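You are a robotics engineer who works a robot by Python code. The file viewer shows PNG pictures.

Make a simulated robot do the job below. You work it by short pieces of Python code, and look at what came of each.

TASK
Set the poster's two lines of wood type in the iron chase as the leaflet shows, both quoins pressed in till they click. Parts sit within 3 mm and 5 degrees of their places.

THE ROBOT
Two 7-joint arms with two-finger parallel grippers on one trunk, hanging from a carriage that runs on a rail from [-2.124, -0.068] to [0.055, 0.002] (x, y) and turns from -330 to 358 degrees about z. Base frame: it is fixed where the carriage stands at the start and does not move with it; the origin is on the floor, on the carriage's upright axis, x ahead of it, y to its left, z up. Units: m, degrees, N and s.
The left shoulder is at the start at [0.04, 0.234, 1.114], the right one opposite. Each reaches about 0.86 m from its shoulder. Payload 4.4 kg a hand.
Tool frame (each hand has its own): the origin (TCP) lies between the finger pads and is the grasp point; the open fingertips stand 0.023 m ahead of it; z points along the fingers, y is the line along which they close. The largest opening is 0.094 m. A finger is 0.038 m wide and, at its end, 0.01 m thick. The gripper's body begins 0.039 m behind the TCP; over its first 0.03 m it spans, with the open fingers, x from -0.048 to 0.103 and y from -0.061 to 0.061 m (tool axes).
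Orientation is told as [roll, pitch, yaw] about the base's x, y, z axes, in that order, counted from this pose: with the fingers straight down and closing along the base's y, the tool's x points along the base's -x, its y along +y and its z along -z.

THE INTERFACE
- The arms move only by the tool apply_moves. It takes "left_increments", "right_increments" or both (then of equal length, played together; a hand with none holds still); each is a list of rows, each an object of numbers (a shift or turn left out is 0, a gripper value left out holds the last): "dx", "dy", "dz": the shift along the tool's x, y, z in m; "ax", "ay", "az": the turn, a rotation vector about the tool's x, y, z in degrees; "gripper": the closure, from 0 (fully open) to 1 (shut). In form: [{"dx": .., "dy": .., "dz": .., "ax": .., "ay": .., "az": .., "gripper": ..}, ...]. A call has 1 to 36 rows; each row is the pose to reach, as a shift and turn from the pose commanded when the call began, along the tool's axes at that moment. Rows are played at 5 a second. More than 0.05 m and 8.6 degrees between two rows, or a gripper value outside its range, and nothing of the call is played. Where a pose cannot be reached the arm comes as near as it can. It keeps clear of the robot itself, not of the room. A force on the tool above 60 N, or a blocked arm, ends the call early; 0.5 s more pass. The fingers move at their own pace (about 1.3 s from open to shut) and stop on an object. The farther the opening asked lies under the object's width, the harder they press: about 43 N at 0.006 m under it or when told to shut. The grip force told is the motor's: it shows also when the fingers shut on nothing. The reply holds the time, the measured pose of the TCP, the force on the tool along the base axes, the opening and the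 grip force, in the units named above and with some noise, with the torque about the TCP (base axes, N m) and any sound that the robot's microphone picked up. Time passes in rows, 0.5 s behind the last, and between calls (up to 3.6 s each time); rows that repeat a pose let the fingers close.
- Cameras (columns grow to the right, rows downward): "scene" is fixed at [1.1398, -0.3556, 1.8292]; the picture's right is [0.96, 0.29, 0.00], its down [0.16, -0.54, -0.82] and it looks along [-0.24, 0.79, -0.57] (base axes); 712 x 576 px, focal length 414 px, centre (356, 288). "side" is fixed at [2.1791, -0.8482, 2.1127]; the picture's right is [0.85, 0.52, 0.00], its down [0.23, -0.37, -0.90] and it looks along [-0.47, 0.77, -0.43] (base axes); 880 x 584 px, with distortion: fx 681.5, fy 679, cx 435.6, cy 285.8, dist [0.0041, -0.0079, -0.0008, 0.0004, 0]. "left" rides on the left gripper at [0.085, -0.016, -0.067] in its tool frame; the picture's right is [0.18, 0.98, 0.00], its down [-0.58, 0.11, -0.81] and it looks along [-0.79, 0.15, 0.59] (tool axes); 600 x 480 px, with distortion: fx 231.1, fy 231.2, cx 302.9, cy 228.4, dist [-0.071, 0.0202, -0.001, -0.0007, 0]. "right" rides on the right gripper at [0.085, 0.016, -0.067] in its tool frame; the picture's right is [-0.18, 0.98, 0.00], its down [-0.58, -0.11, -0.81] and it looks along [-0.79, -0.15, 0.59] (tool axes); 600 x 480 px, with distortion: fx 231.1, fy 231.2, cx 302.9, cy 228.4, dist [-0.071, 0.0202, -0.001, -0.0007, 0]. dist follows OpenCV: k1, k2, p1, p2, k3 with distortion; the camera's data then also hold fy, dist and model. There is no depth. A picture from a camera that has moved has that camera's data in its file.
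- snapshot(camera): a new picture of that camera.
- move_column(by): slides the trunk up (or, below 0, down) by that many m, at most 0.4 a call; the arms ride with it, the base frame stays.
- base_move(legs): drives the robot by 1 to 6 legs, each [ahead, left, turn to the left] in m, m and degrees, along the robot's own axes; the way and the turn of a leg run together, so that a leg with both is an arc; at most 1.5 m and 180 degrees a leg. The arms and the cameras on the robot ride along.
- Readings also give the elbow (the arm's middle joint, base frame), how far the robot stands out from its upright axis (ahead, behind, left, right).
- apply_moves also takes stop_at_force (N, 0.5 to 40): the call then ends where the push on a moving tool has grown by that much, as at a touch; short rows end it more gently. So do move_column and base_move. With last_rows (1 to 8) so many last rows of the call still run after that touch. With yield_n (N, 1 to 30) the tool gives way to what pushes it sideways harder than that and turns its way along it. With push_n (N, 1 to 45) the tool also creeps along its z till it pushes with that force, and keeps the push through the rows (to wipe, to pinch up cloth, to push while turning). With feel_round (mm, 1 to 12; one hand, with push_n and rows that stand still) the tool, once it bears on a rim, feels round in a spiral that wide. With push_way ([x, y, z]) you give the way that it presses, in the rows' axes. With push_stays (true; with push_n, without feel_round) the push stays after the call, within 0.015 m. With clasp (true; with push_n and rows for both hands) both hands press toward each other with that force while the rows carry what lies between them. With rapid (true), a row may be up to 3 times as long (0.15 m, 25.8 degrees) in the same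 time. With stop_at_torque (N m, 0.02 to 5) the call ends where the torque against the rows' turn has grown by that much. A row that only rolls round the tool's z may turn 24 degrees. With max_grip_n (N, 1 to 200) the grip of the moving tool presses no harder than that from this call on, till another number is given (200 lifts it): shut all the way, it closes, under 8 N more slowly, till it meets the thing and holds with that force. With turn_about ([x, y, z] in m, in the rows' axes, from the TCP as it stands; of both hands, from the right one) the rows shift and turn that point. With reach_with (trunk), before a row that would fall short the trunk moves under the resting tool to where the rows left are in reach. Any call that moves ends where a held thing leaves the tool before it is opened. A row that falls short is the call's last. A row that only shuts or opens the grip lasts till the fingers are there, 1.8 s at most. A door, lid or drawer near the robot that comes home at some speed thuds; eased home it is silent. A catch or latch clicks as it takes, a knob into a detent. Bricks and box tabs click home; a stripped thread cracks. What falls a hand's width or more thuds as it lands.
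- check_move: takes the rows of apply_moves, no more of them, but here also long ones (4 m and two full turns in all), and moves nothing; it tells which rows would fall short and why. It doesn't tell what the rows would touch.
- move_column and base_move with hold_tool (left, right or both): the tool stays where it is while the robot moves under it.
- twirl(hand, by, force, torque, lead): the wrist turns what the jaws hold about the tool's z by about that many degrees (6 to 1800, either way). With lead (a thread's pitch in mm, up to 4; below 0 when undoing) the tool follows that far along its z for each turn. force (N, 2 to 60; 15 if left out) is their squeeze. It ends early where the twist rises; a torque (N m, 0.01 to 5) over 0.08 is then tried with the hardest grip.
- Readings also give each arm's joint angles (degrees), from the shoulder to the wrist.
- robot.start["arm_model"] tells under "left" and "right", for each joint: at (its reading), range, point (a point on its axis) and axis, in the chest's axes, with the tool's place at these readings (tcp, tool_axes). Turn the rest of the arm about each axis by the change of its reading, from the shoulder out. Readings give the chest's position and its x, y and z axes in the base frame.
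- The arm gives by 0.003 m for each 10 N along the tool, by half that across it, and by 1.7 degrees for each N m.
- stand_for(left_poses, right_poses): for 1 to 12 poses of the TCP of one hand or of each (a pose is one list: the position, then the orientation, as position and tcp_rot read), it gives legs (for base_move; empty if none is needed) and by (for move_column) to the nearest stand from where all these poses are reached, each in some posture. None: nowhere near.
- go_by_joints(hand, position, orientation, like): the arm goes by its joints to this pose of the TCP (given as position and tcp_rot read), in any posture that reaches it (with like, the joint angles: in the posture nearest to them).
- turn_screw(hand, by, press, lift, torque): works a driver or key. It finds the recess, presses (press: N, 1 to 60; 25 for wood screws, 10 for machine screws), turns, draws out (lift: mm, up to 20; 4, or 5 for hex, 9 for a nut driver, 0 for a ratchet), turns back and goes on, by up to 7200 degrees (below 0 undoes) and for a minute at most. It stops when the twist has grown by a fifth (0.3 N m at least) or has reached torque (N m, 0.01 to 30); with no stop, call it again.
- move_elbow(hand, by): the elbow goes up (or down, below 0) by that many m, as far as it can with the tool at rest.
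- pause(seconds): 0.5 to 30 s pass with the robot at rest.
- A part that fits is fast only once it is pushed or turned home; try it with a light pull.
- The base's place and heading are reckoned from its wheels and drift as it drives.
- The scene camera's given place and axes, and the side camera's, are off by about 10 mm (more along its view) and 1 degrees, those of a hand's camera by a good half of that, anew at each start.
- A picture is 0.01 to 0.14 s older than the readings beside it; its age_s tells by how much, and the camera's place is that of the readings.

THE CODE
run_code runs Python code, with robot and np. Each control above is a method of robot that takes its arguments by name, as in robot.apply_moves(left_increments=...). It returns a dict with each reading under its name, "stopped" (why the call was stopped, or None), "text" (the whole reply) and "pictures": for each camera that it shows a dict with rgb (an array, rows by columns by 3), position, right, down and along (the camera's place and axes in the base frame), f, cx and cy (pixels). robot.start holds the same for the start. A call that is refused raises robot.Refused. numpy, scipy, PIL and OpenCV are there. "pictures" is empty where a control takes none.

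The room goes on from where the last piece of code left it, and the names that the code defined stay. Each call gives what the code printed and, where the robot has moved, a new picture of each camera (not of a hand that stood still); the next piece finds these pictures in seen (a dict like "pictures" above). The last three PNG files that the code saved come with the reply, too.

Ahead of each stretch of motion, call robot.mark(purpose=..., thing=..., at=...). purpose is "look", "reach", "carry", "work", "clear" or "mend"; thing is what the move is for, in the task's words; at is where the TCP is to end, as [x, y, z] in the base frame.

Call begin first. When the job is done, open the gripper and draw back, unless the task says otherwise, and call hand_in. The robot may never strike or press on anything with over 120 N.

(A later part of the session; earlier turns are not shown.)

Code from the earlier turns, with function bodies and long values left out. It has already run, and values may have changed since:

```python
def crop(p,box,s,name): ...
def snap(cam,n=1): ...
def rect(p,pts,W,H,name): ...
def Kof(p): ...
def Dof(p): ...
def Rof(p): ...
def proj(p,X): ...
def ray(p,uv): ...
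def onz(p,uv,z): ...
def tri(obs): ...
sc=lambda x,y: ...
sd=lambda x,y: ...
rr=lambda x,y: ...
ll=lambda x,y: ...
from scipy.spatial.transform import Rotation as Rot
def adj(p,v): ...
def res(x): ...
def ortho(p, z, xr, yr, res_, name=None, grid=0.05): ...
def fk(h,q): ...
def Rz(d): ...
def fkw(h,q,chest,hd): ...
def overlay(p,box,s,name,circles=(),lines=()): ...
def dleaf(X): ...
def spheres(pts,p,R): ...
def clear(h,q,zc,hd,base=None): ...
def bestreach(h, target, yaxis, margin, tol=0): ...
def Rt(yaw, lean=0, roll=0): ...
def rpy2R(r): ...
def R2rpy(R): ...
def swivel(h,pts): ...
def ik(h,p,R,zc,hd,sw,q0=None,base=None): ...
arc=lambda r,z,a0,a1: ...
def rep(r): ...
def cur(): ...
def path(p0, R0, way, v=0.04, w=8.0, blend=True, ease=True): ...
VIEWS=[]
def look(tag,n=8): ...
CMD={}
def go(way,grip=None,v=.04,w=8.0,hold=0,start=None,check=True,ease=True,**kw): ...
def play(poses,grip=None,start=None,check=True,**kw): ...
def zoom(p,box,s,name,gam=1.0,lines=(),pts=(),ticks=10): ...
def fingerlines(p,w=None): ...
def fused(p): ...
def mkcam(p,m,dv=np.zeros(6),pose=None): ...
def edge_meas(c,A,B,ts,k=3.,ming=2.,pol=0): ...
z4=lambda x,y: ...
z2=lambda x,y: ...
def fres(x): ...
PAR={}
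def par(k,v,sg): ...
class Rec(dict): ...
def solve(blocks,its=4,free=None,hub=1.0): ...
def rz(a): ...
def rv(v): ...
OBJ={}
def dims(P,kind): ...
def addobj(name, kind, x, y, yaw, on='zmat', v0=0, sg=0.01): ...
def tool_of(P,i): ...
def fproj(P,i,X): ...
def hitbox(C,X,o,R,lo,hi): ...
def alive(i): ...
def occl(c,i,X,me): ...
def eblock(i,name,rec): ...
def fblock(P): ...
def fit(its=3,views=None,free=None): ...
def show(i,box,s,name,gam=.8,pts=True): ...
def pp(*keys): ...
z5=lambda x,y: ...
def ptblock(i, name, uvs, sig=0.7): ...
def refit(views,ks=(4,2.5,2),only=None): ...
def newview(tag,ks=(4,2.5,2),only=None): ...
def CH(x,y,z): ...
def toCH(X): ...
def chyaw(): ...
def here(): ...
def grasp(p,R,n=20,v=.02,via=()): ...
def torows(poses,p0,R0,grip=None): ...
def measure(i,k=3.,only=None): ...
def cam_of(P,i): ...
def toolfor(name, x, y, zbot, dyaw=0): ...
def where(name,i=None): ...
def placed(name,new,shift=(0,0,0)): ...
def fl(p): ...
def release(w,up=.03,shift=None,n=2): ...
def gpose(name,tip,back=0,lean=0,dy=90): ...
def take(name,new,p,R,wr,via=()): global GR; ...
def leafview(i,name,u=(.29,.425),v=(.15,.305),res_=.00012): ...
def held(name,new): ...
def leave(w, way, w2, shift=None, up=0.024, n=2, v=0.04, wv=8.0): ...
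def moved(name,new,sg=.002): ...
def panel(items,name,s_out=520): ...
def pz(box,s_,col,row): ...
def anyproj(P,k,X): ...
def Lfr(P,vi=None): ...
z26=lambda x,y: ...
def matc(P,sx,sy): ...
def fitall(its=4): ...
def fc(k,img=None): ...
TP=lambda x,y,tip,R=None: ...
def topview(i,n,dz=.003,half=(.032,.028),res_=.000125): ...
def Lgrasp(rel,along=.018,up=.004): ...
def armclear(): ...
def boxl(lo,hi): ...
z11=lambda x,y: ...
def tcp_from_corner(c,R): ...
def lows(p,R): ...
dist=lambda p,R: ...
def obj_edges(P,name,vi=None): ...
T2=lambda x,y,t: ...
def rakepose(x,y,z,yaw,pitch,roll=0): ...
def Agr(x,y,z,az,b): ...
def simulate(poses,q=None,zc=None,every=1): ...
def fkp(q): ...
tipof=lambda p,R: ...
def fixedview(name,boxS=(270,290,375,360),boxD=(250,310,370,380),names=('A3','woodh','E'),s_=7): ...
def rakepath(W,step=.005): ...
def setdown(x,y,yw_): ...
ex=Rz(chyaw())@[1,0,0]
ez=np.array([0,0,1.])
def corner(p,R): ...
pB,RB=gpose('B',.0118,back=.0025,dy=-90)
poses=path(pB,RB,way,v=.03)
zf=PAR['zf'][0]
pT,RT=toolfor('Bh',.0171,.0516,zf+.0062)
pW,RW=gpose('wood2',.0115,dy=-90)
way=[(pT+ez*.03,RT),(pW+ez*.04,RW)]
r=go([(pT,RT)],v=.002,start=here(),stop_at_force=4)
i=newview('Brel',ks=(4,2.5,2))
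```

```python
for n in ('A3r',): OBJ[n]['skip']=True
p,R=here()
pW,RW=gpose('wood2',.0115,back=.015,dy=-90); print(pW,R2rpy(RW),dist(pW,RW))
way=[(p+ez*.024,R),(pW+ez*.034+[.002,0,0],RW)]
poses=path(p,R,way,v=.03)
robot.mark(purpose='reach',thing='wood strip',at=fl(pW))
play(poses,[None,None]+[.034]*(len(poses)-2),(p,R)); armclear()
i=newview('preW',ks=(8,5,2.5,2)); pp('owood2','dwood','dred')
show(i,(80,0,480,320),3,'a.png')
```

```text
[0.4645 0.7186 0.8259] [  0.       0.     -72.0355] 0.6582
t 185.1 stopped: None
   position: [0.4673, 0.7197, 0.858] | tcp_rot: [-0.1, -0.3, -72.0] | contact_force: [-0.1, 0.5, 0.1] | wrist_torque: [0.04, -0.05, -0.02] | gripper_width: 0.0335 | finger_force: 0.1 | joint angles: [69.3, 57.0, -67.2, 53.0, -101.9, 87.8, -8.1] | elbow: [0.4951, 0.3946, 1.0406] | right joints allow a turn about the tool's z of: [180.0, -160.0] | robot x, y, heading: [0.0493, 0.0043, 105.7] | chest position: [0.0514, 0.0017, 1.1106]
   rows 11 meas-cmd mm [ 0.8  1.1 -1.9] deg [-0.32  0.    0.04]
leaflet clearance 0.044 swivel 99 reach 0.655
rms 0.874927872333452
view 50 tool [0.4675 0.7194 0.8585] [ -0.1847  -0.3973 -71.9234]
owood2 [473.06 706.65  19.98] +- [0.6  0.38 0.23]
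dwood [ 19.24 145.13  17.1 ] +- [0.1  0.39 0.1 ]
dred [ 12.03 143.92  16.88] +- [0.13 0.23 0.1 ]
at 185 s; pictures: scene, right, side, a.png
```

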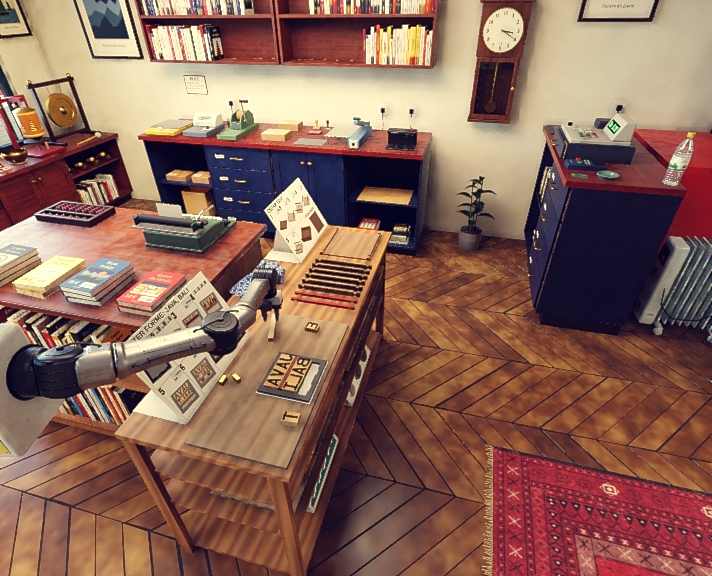

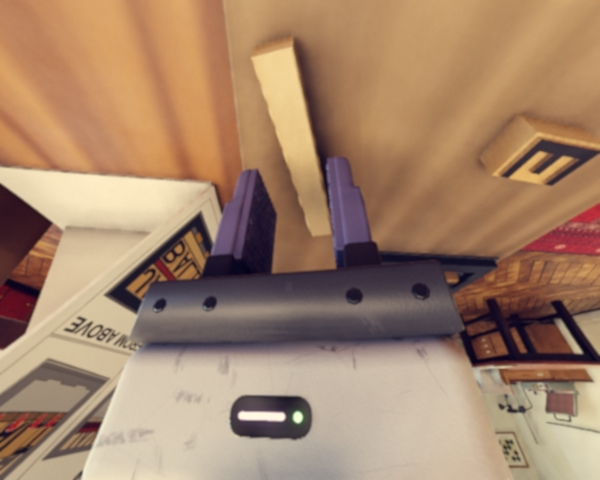

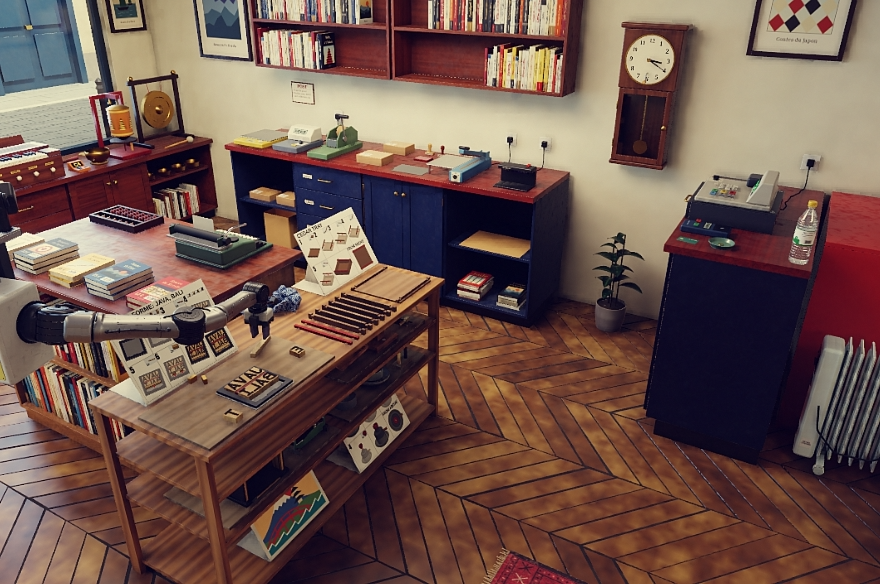

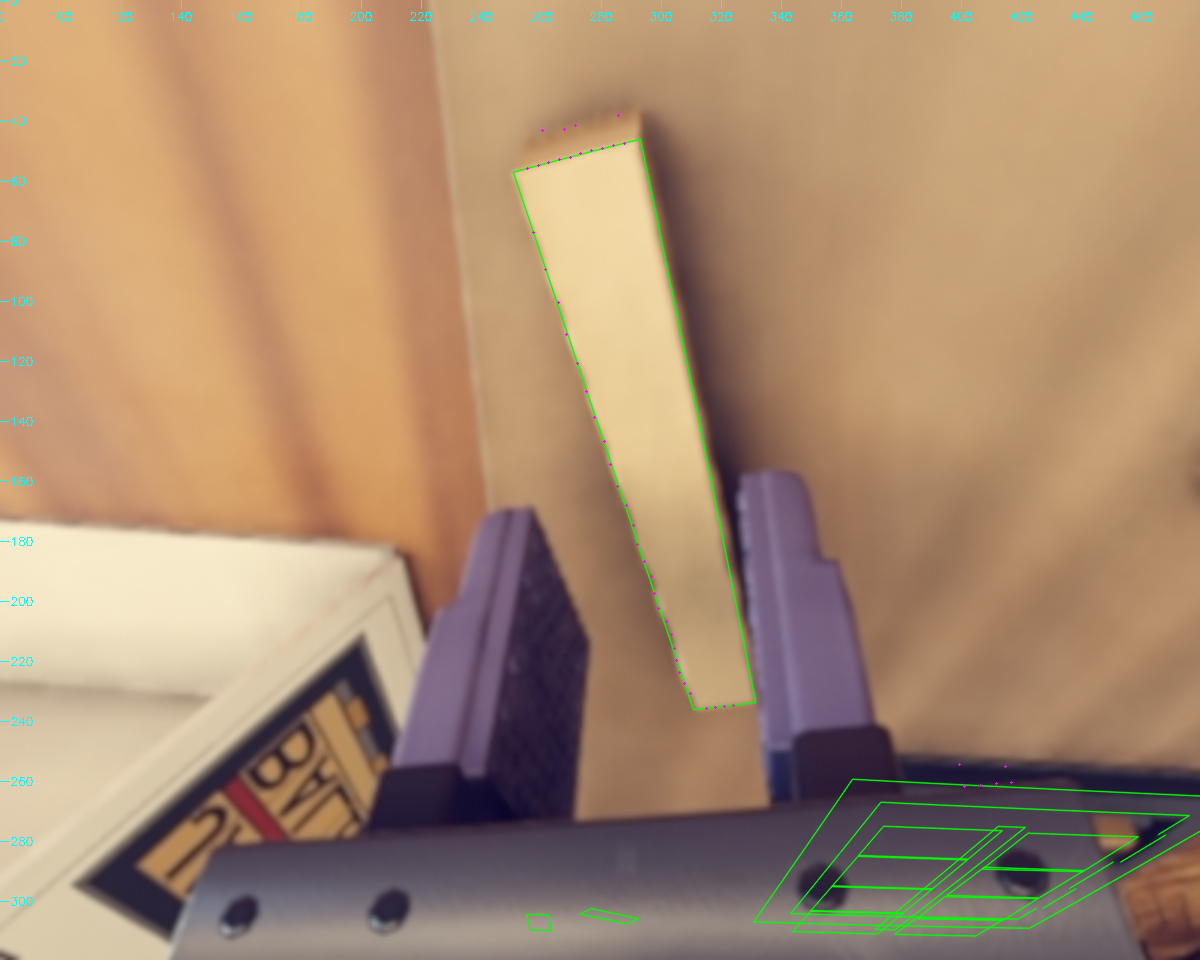

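```python
pW,RW=gpose('wood2',.0112,back=.012,dy=-90)
take('wood2','wh',pW,RW,(.016,.021))
def wpose(x0,ye,h0,phi,name='wh'):
    # outer bottom edge at chase x0, far end at ye, h0 over floor (mm); rolled by phi
    d=PAR['dwood']; o,Rr=OBJ[name]['rel'](); Ro=Rz(chyaw())@Rot.from_euler('y',phi,degrees=True).as_matrix(); R=Ro@Rr.T
    c=CH(x0/1e3,ye/1e3,PAR['zf'][0]+h0/1e3)-Ro@[d[0]/2,d[1]/2,-d[2]]
    return c-R@o,R
def loc(X): l=toCH(X); return np.round([l[0]*1e3,l[1]*1e3,(l[2]-PAR['zf'][0])*1e3],1)
def wreport(p,R,w=.0182,name='wh'):
    d=PAR['dwood']; o,Rr=OBJ[name]['rel'](); c=p+R@o; Ro=R@Rr
    for e,s in (('far',1),('near',-1)): print(e,'outer bottom',loc(c+Ro@[d[0]/2,s*d[1]/2,-d[2]]),'inner bottom',loc(c+Ro@[-d[0]/2,s*d[1]/2,-d[2]]))
    print('finger tips',[loc(p+R@[0,y,.023]).tolist() for y in (-w/2-.01,-w/2,w/2,w/2+.01)])
wreport(*wpose(61,72,5.5,17))
hov=wpose(65,72,18,17); wreport(*hov)
robot.mark(purpose='carry',thing='wood strip',at=fl(wpose(61,72,5.5,17)[0]))
way=[(pW+ez*.02,RW),(pW+[.008,-.008,.046],RW),(hov[0]+ez*.024,hov[1]),hov]
poses=path(pW,RW,way,v=.028); q=simulate(poses,every=3)
play(poses)
i=newview('hovW',ks=(6,4,2.5,2)); where('wh'); wreport(*here()); pp('gwh','dwood')
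show(i,(80,0,480,320),3,'a.png')
```

```text
t 187.1 stopped: None
   position: [0.4702, 0.7165, 0.8257] | tcp_rot: [-0.1, 0.1, -70.5] | contact_force: [-0.4, -0.3, 0.6] | mean force: [-0.32, -0.02, 0.04] | wrist_torque: [-0.01, -0.04, 0.0] | gripper_width: 0.0174 | finger_force: 43.3 | joint angles: [66.2, 56.5, -67.3, 52.0, -101.6, 84.0, -10.1] | elbow: [0.4868, 0.3912, 1.0272] | right joints allow a turn about the tool's z of: [180.0, -160.0] | robot x, y, heading: [0.0493, 0.0043, 105.7] | chest position: [0.0513, 0.0018, 1.1106]
   rows 6 meas-cmd mm [ 1.2 -1.4  0. ] deg [ 0.06  0.13 -0.48]
far outer bottom [61.  72.   5.5] inner bottom [42.6 72.  11.1]
near outer bottom [ 61.  -73.1   5.5] inner bottom [ 42.6 -73.1  11.1]
finger tips [[36.8, 11.4, 24.6], [46.4, 11.4, 21.7], [63.8, 11.4, 16.4], [73.3, 11.4, 13.4]]
far outer bottom [65. 72. 18.] inner bottom [46.6 72.  23.6]
near outer bottom [ 65.  -73.1  18. ] inner bottom [ 46.6 -73.1  23.6]
finger tips [[40.8, 11.4, 37.1], [50.4, 11.4, 34.2], [67.8, 11.4, 28.9], [77.3, 11.4, 25.9]]
0 [  68   56  -67   52 -102   85  -10] 0.6566 leaf 0.044 finger 0.8159 camera 0.8969 block 0.8779
3 [ 66  66 -65  61 -97  88  -9] 0.6367 leaf 0.061 finger 0.8486 camera 0.9294 block 0.9104
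6 [ 61  75 -64  64 -89  86 -10] 0.6273 leaf 0.074 finger 0.8487 camera 0.9282 block 0.9099
9 [ 56  83 -64  63 -79  83 -15] 0.6296 leaf 0.082 finger 0.8490 camera 0.9259 block 0.9096
12 [ 51  89 -66  58 -67  82 -23] 0.6435 leaf 0.084 finger 0.8496 camera 0.9226 block 0.9093
15 [ 48  89 -69  53 -62  80 -28] 0.6542 leaf 0.084 finger 0.8259 camera 0.8973 block 0.8852
t 190.8 stopped: None
   position: [0.7134, 0.5126, 0.8485] | tcp_rot: [-17.0, 0.0, -88.3] | contact_force: [0.0, -0.1, -0.4] | wrist_torque: [-0.02, 0.0, 0.01] | gripper_width: 0.0174 | finger_force: 43.1 | joint angles: [45.5, 89.8, -67.7, 54.9, -61.1, 79.1, -27.0] | elbow: [0.6204, 0.2345, 1.0966] | right joints allow a turn about the tool's z of: [190.0, -140.0] | robot x, y, heading: [0.0494, 0.0043, 105.7] | chest position: [0.0515, 0.0018, 1.1106]
   rows 16 meas-cmd mm [-1.4 -2.   0.6] deg [ 0.    0.   -0.09]
rms 0.8734464938226761
view 51 tool [0.7132 0.5131 0.8478] [-16.9156   0.0472 -88.2283]
wh in chase mm [59.08 -0.65] bottom over floor 19.83 rpy [-0.38 16.92 -0.15]
far outer bottom [63.4 71.9 17.3] inner bottom [45.  71.9 22.9]
near outer bottom [ 63.3 -73.4  18.2] inner bottom [ 44.9 -73.3  23.8]
finger tips [[39.2, 10.0, 36.9], [48.8, 10.0, 34.0], [66.2, 10.0, 28.7], [75.8, 10.0, 25.8]]
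gwh [ 1.32 -0.1   0.15  0.03 -6.81  2.21] +- [0.3  0.21 0.62 2.99 4.17 2.02]
dwood [ 19.25 145.25  17.09] +- [0.09 0.39 0.1 ]
at 191 s; pictures: scene, right, side, a.png
```

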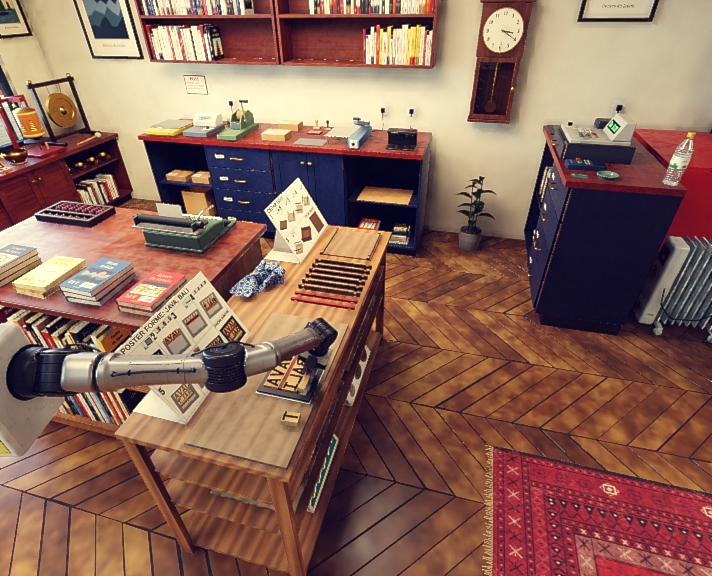

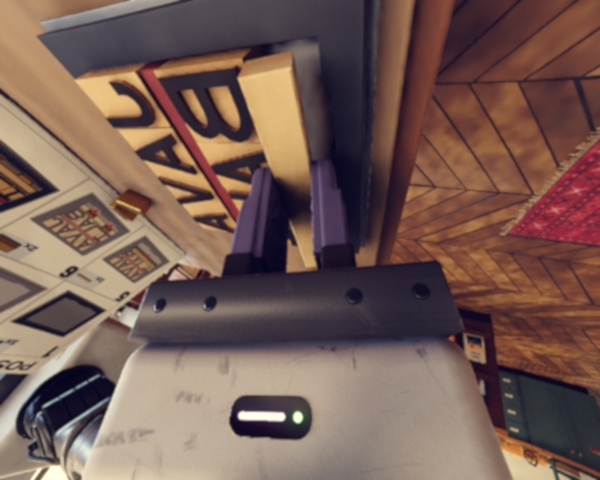

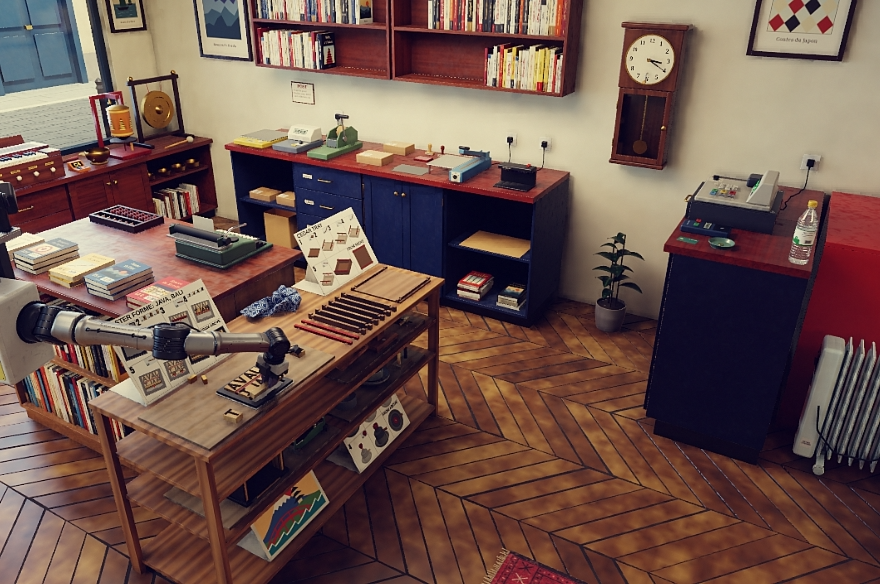

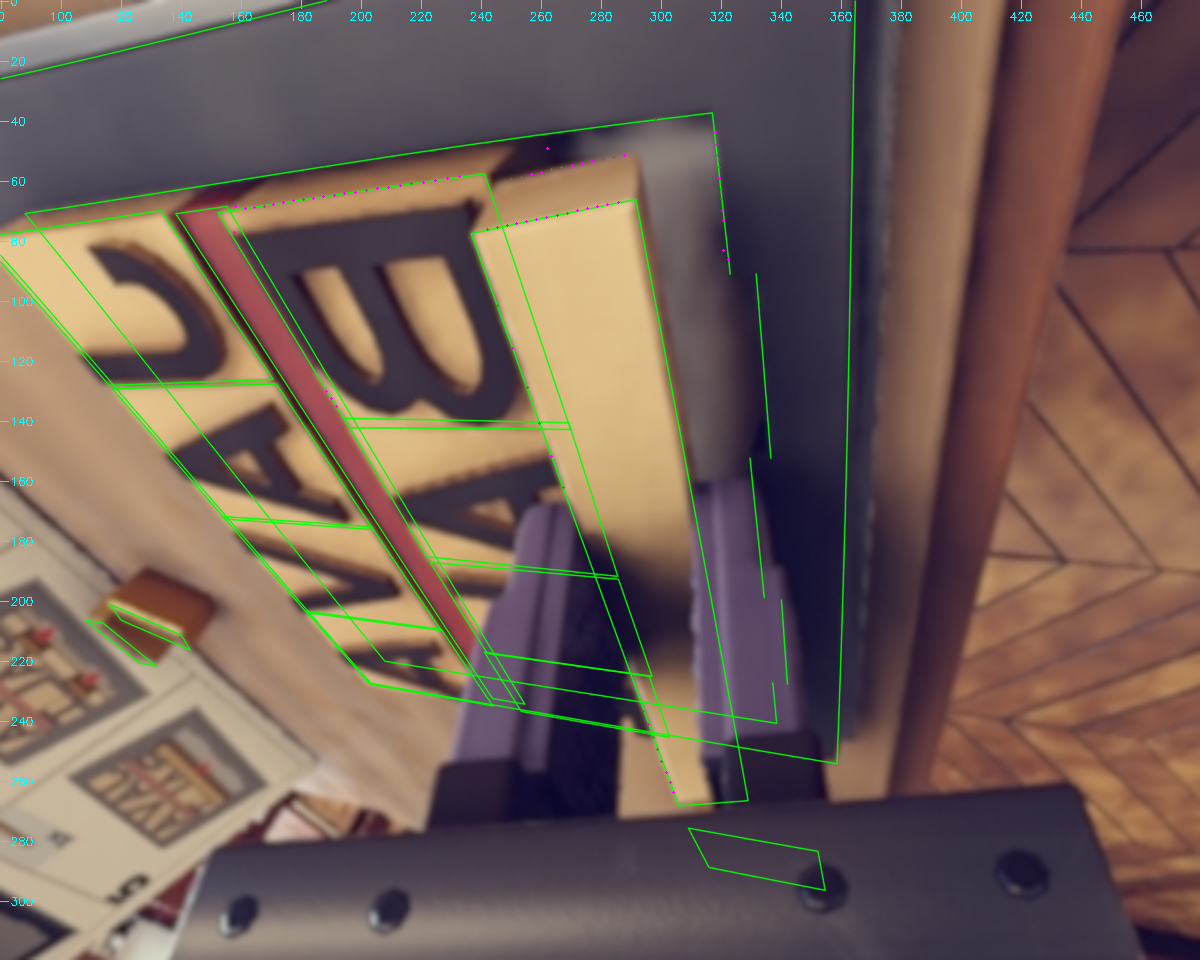

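```python
print({k:PAR[k]*1e3 for k in PAR if k.startswith('c') and len(PAR[k])<=3 and not k[1:].isdigit()})
r=go([wpose(63.8,72.2,10.8,17)],v=.003,start=here(),stop_at_force=3)
i=newview('W2',ks=(4,2.5,2)); where('wh'); wreport(*here()); pp('gwh','dwood')
show(i,(180,10,380,140),6,'a.png')
```

```text
{'chase': array([649.3546, 501.1073,  31.452 ]), 'cin': array([141.3882, 145.6287]), 'cw': array([17.9065]), 'cwb': array([-0.1304])}
t 191.9 stopped: None
   position: [0.7137, 0.5125, 0.8411] | tcp_rot: [-17.0, 0.4, -88.3] | contact_force: [-0.3, -0.4, -0.1] | wrist_torque: [-0.01, 0.01, -0.02] | gripper_width: 0.0174 | finger_force: 43.1 | joint angles: [44.9, 89.4, -68.2, 54.1, -60.1, 78.0, -28.0] | elbow: [0.619, 0.2374, 1.0947] | right joints allow a turn about the tool's z of: [200.0, -140.0] | robot x, y, heading: [0.0493, 0.0043, 105.7] | chest position: [0.0513, 0.0018, 1.1106]
   rows 4 meas-cmd mm [-0.  -0.8  0.2] deg [-0.01  0.   -0.11]
rms 0.8726503673820588
view 52 tool [0.714  0.5133 0.8408] [-16.9811   0.5547 -88.2493]
wh in chase mm [59.92 -0.33] bottom over floor 12.61 rpy [ 0.1  16.98 -0.03]
far outer bottom [64.2 72.3 10.7] inner bottom [45.8 72.3 16.3]
near outer bottom [ 64.1 -72.9  10.4] inner bottom [ 45.7 -72.9  16. ]
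finger tips [[40.1, 10.4, 30.0], [49.6, 10.4, 27.1], [67.0, 10.5, 21.7], [76.6, 10.5, 18.8]]
gwh [ 1.27 -0.06  0.27  0.02 -7.57  2.45] +- [0.29 0.21 0.61 2.98 3.56 1.77]
dwood [ 19.25 145.25  17.08] +- [0.09 0.39 0.1 ]
at 192 s; pictures: scene, right, side, a.png
```

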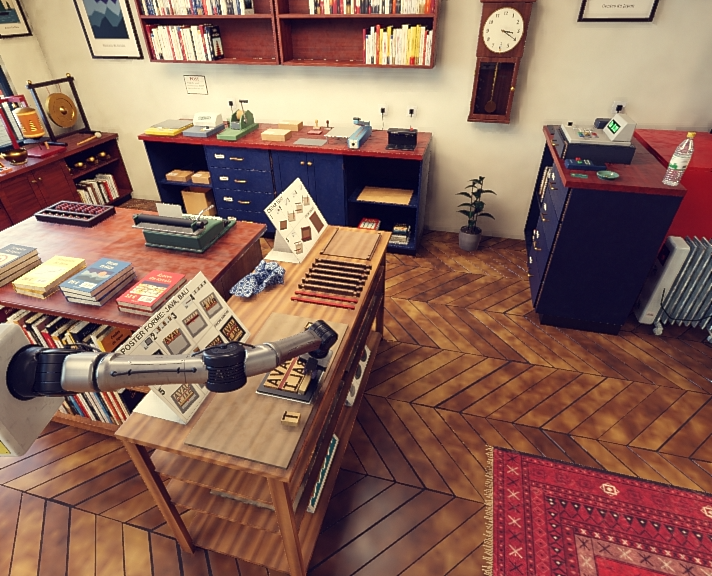

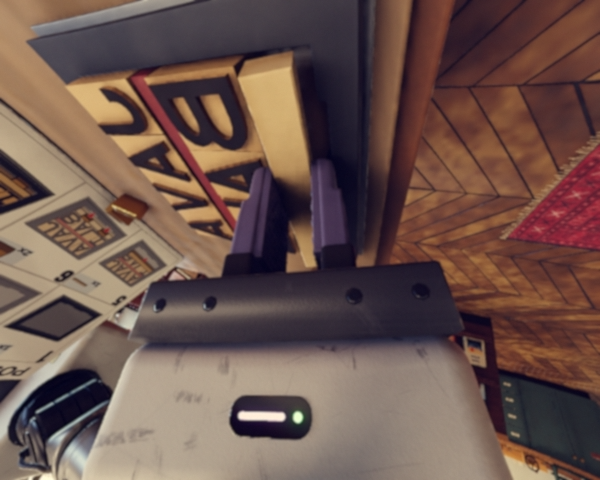

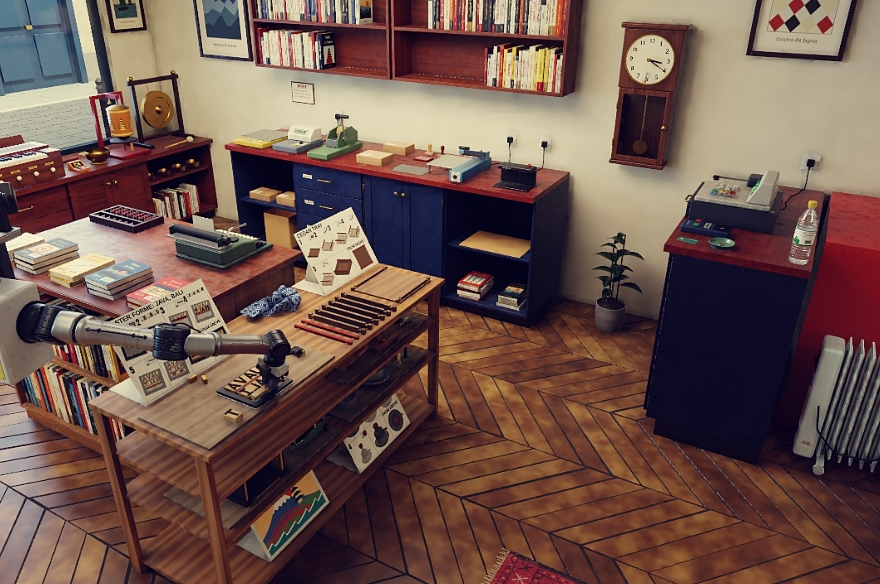

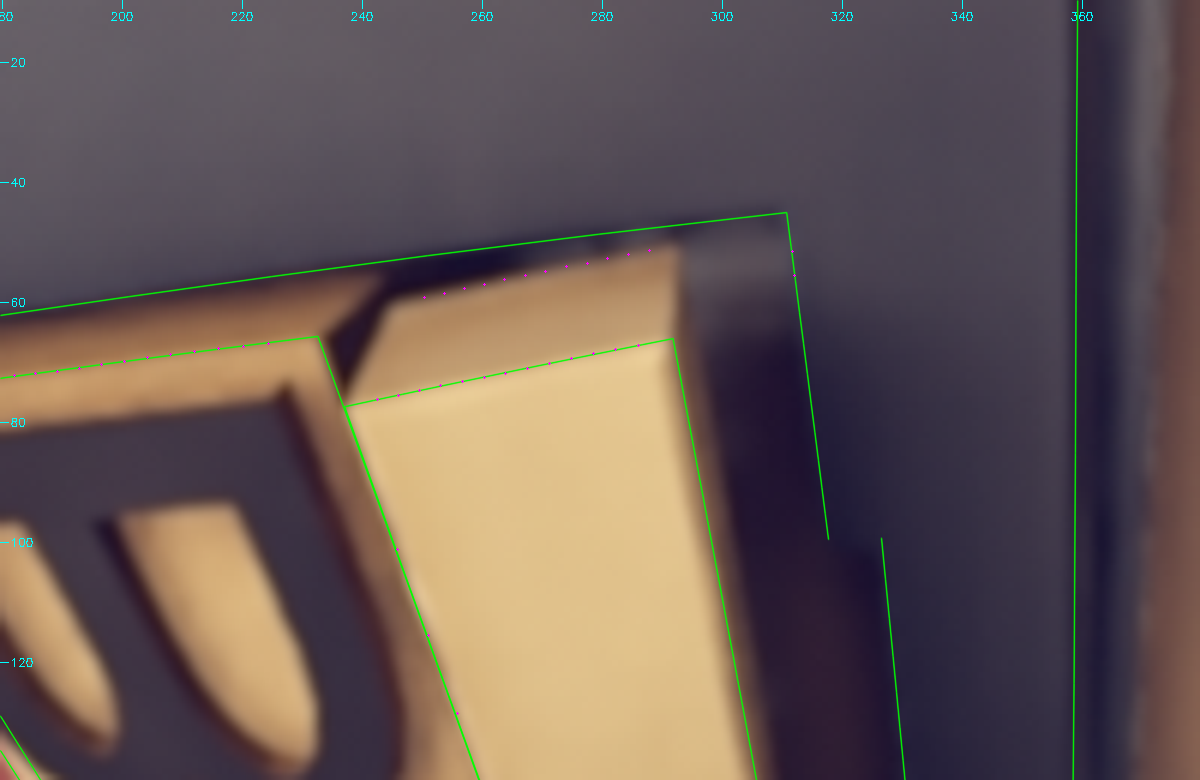

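```python
r=go([wpose(63.8,72.25,6.3,17),wpose(59.3,72.2,6.0,17)],v=.0025,start=here(),stop_at_force=2.5)
i=newview('W3',ks=(4,2.5,2)); where('wh'); wreport(*here()); pp('gwh')
show(i,(80,0,480,320),3,'a.png'); zoom(cam_of(PAR,i),(80,0,480,320),3,'b.png',.8)
```

```text
t 193.4 stopped: None
   position: [0.7102, 0.5127, 0.8366] | tcp_rot: [-17.0, 0.4, -88.3] | contact_force: [0.8, -0.3, -0.7] | wrist_torque: [0.03, -0.04, 0.01] | gripper_width: 0.0174 | finger_force: 42.9 | joint angles: [44.3, 89.7, -68.5, 55.5, -59.7, 76.9, -27.3] | elbow: [0.6177, 0.2349, 1.095] | right joints allow a turn about the tool's z of: [190.0, -140.0] | robot x, y, heading: [0.0493, 0.0043, 105.7] | chest position: [0.0514, 0.0018, 1.1106]
   rows 6 meas-cmd mm [ 1.  -0.4  0.4] deg [-0.06 -0.   -0.11]
rms 0.8716757909359107
view 53 tool [0.7086 0.5131 0.8366] [-17.0166   0.4907 -88.2554]
wh in chase mm [54.39 -0.39] bottom over floor 8.48 rpy [ 0.03 17.02 -0.03]
far outer bottom [58.6 72.2  6.4] inner bottom [40.2 72.3 12.1]
near outer bottom [ 58.6 -73.    6.4] inner bottom [ 40.1 -73.   12. ]
finger tips [[34.6, 10.3, 25.8], [44.1, 10.4, 22.9], [61.5, 10.4, 17.6], [71.1, 10.4, 14.7]]
gwh [ 1.28 -0.06  0.28  0.02 -7.82  2.14] +- [0.29 0.2  0.61 2.97 3.24 1.62]
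at 193 s; pictures: scene, right, side, a.png, b.png
```

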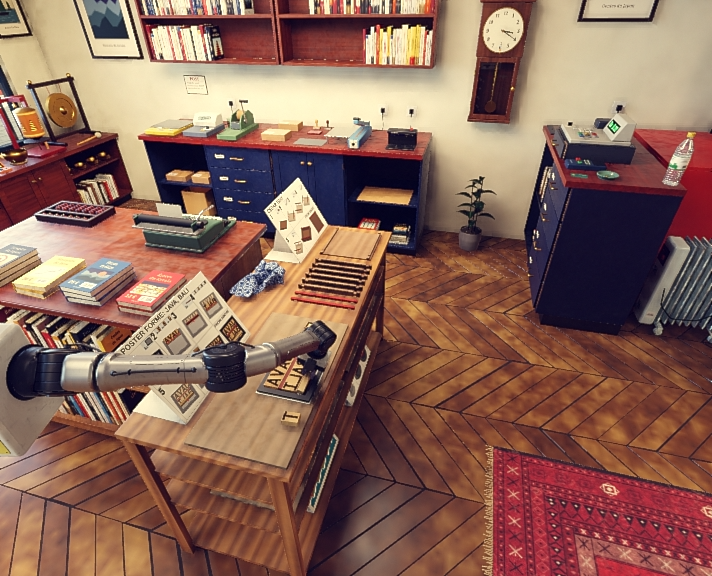

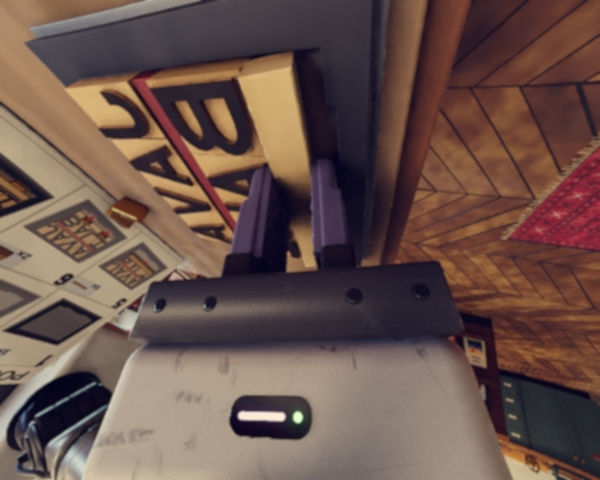

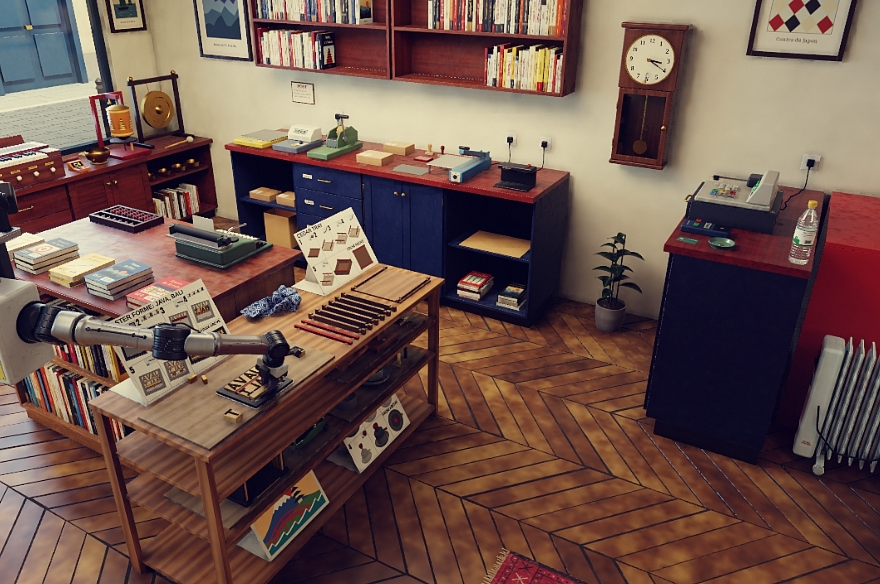

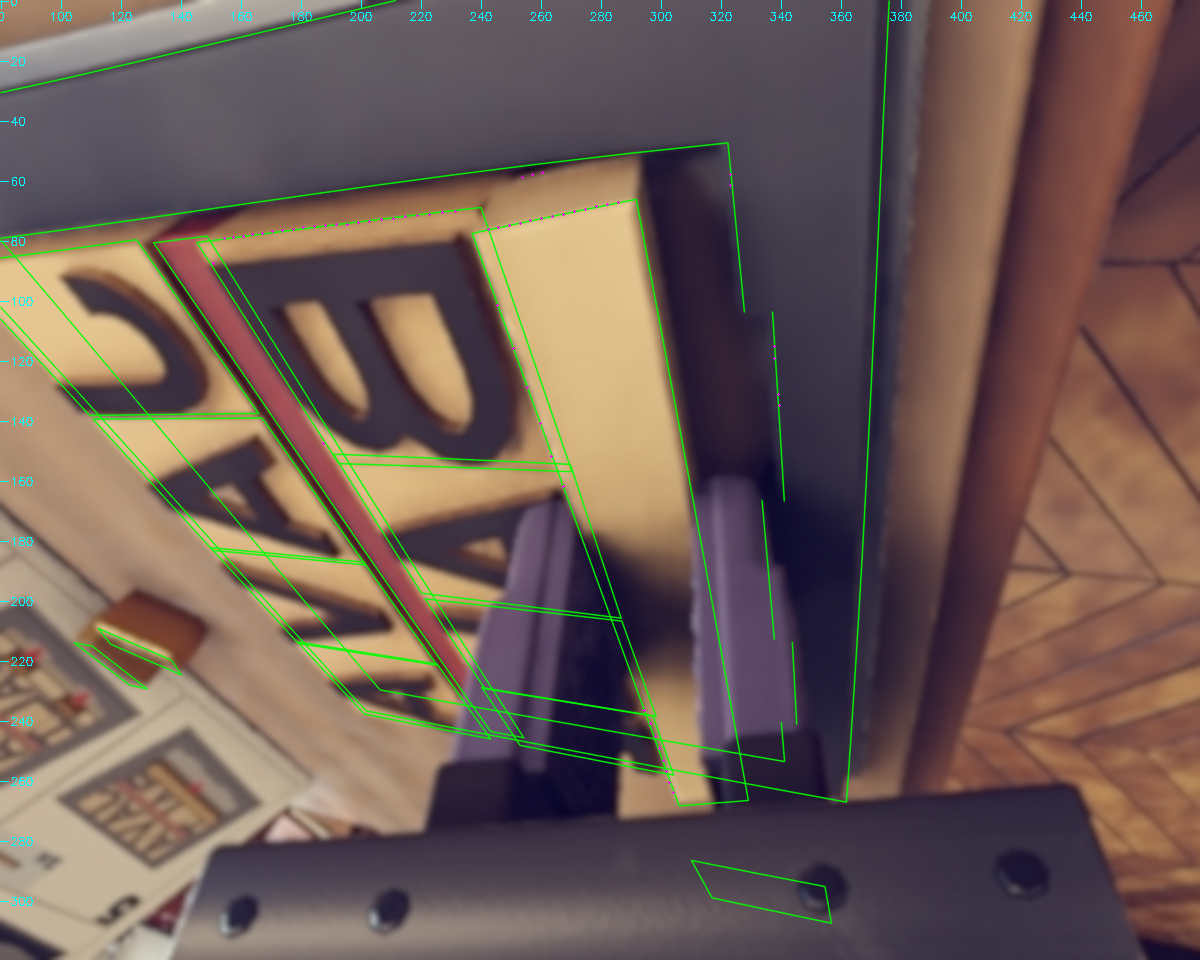

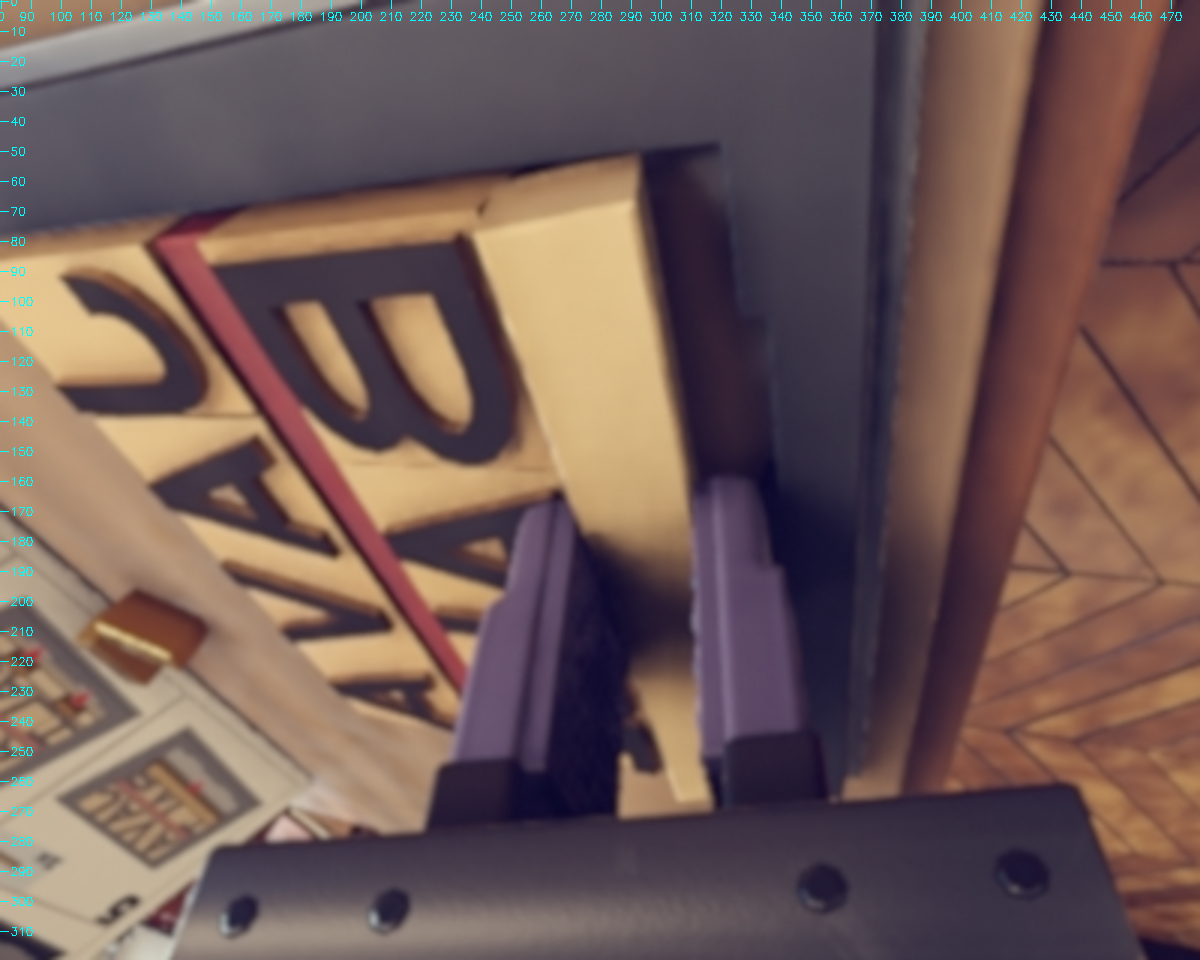

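```python
p,R=CMD['pose']; p2=p+ex*.0016-ez*.0018
robot.mark(purpose='clear',thing='wood strip',at=fl(p2+ez*.03))
play([(p2,R)]*4,[None,None,.0228,.0228])
OBJ['wh']['v1']=len(VIEWS)-1
c=CH(.0515,0,0); addobj('wc','wood',c[0],c[1],chyaw(),on='zf',v0=len(VIEWS),sg=.002)
OBJ['Bc']['skip']=True
i=newview('W4',ks=(6,4,2.5,2)); where('wc')
show(i,(80,0,480,320),3,'a.png'); zoom(cam_of(PAR,i),(80,0,480,320),3,'b.png',.8)
```

```text
t 195.0 stopped: None
   position: [0.7101, 0.5123, 0.8359] | tcp_rot: [-17.0, 0.4, -88.3] | contact_force: [-0.3, 0.6, 0.6] | mean force: [0.14, -0.06, -0.05] | wrist_torque: [-0.01, -0.02, 0.0] | gripper_width: 0.0225 | finger_force: 0.0 | joint angles: [44.1, 89.5, -68.6, 55.0, -59.4, 76.9, -27.8] | elbow: [0.6184, 0.2353, 1.093] | right joints allow a turn about the tool's z of: [200.0, -140.0] | robot x, y, heading: [0.0493, 0.0043, 105.7] | chest position: [0.0513, 0.0018, 1.1106]
   rows 4 meas-cmd mm [-0.7 -0.9  1.5] deg [-0.06 -0.   -0.11]
rms 0.8720628343019349
view 54 tool [0.7101 0.5122 0.8355] [-16.8655   0.3903 -88.2631]
wc in chase mm [49.79 -0.78] bottom over floor 0.0 rpy [ 0.    0.   -0.42]
at 195 s; pictures: scene, right, side, a.png, b.png
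```

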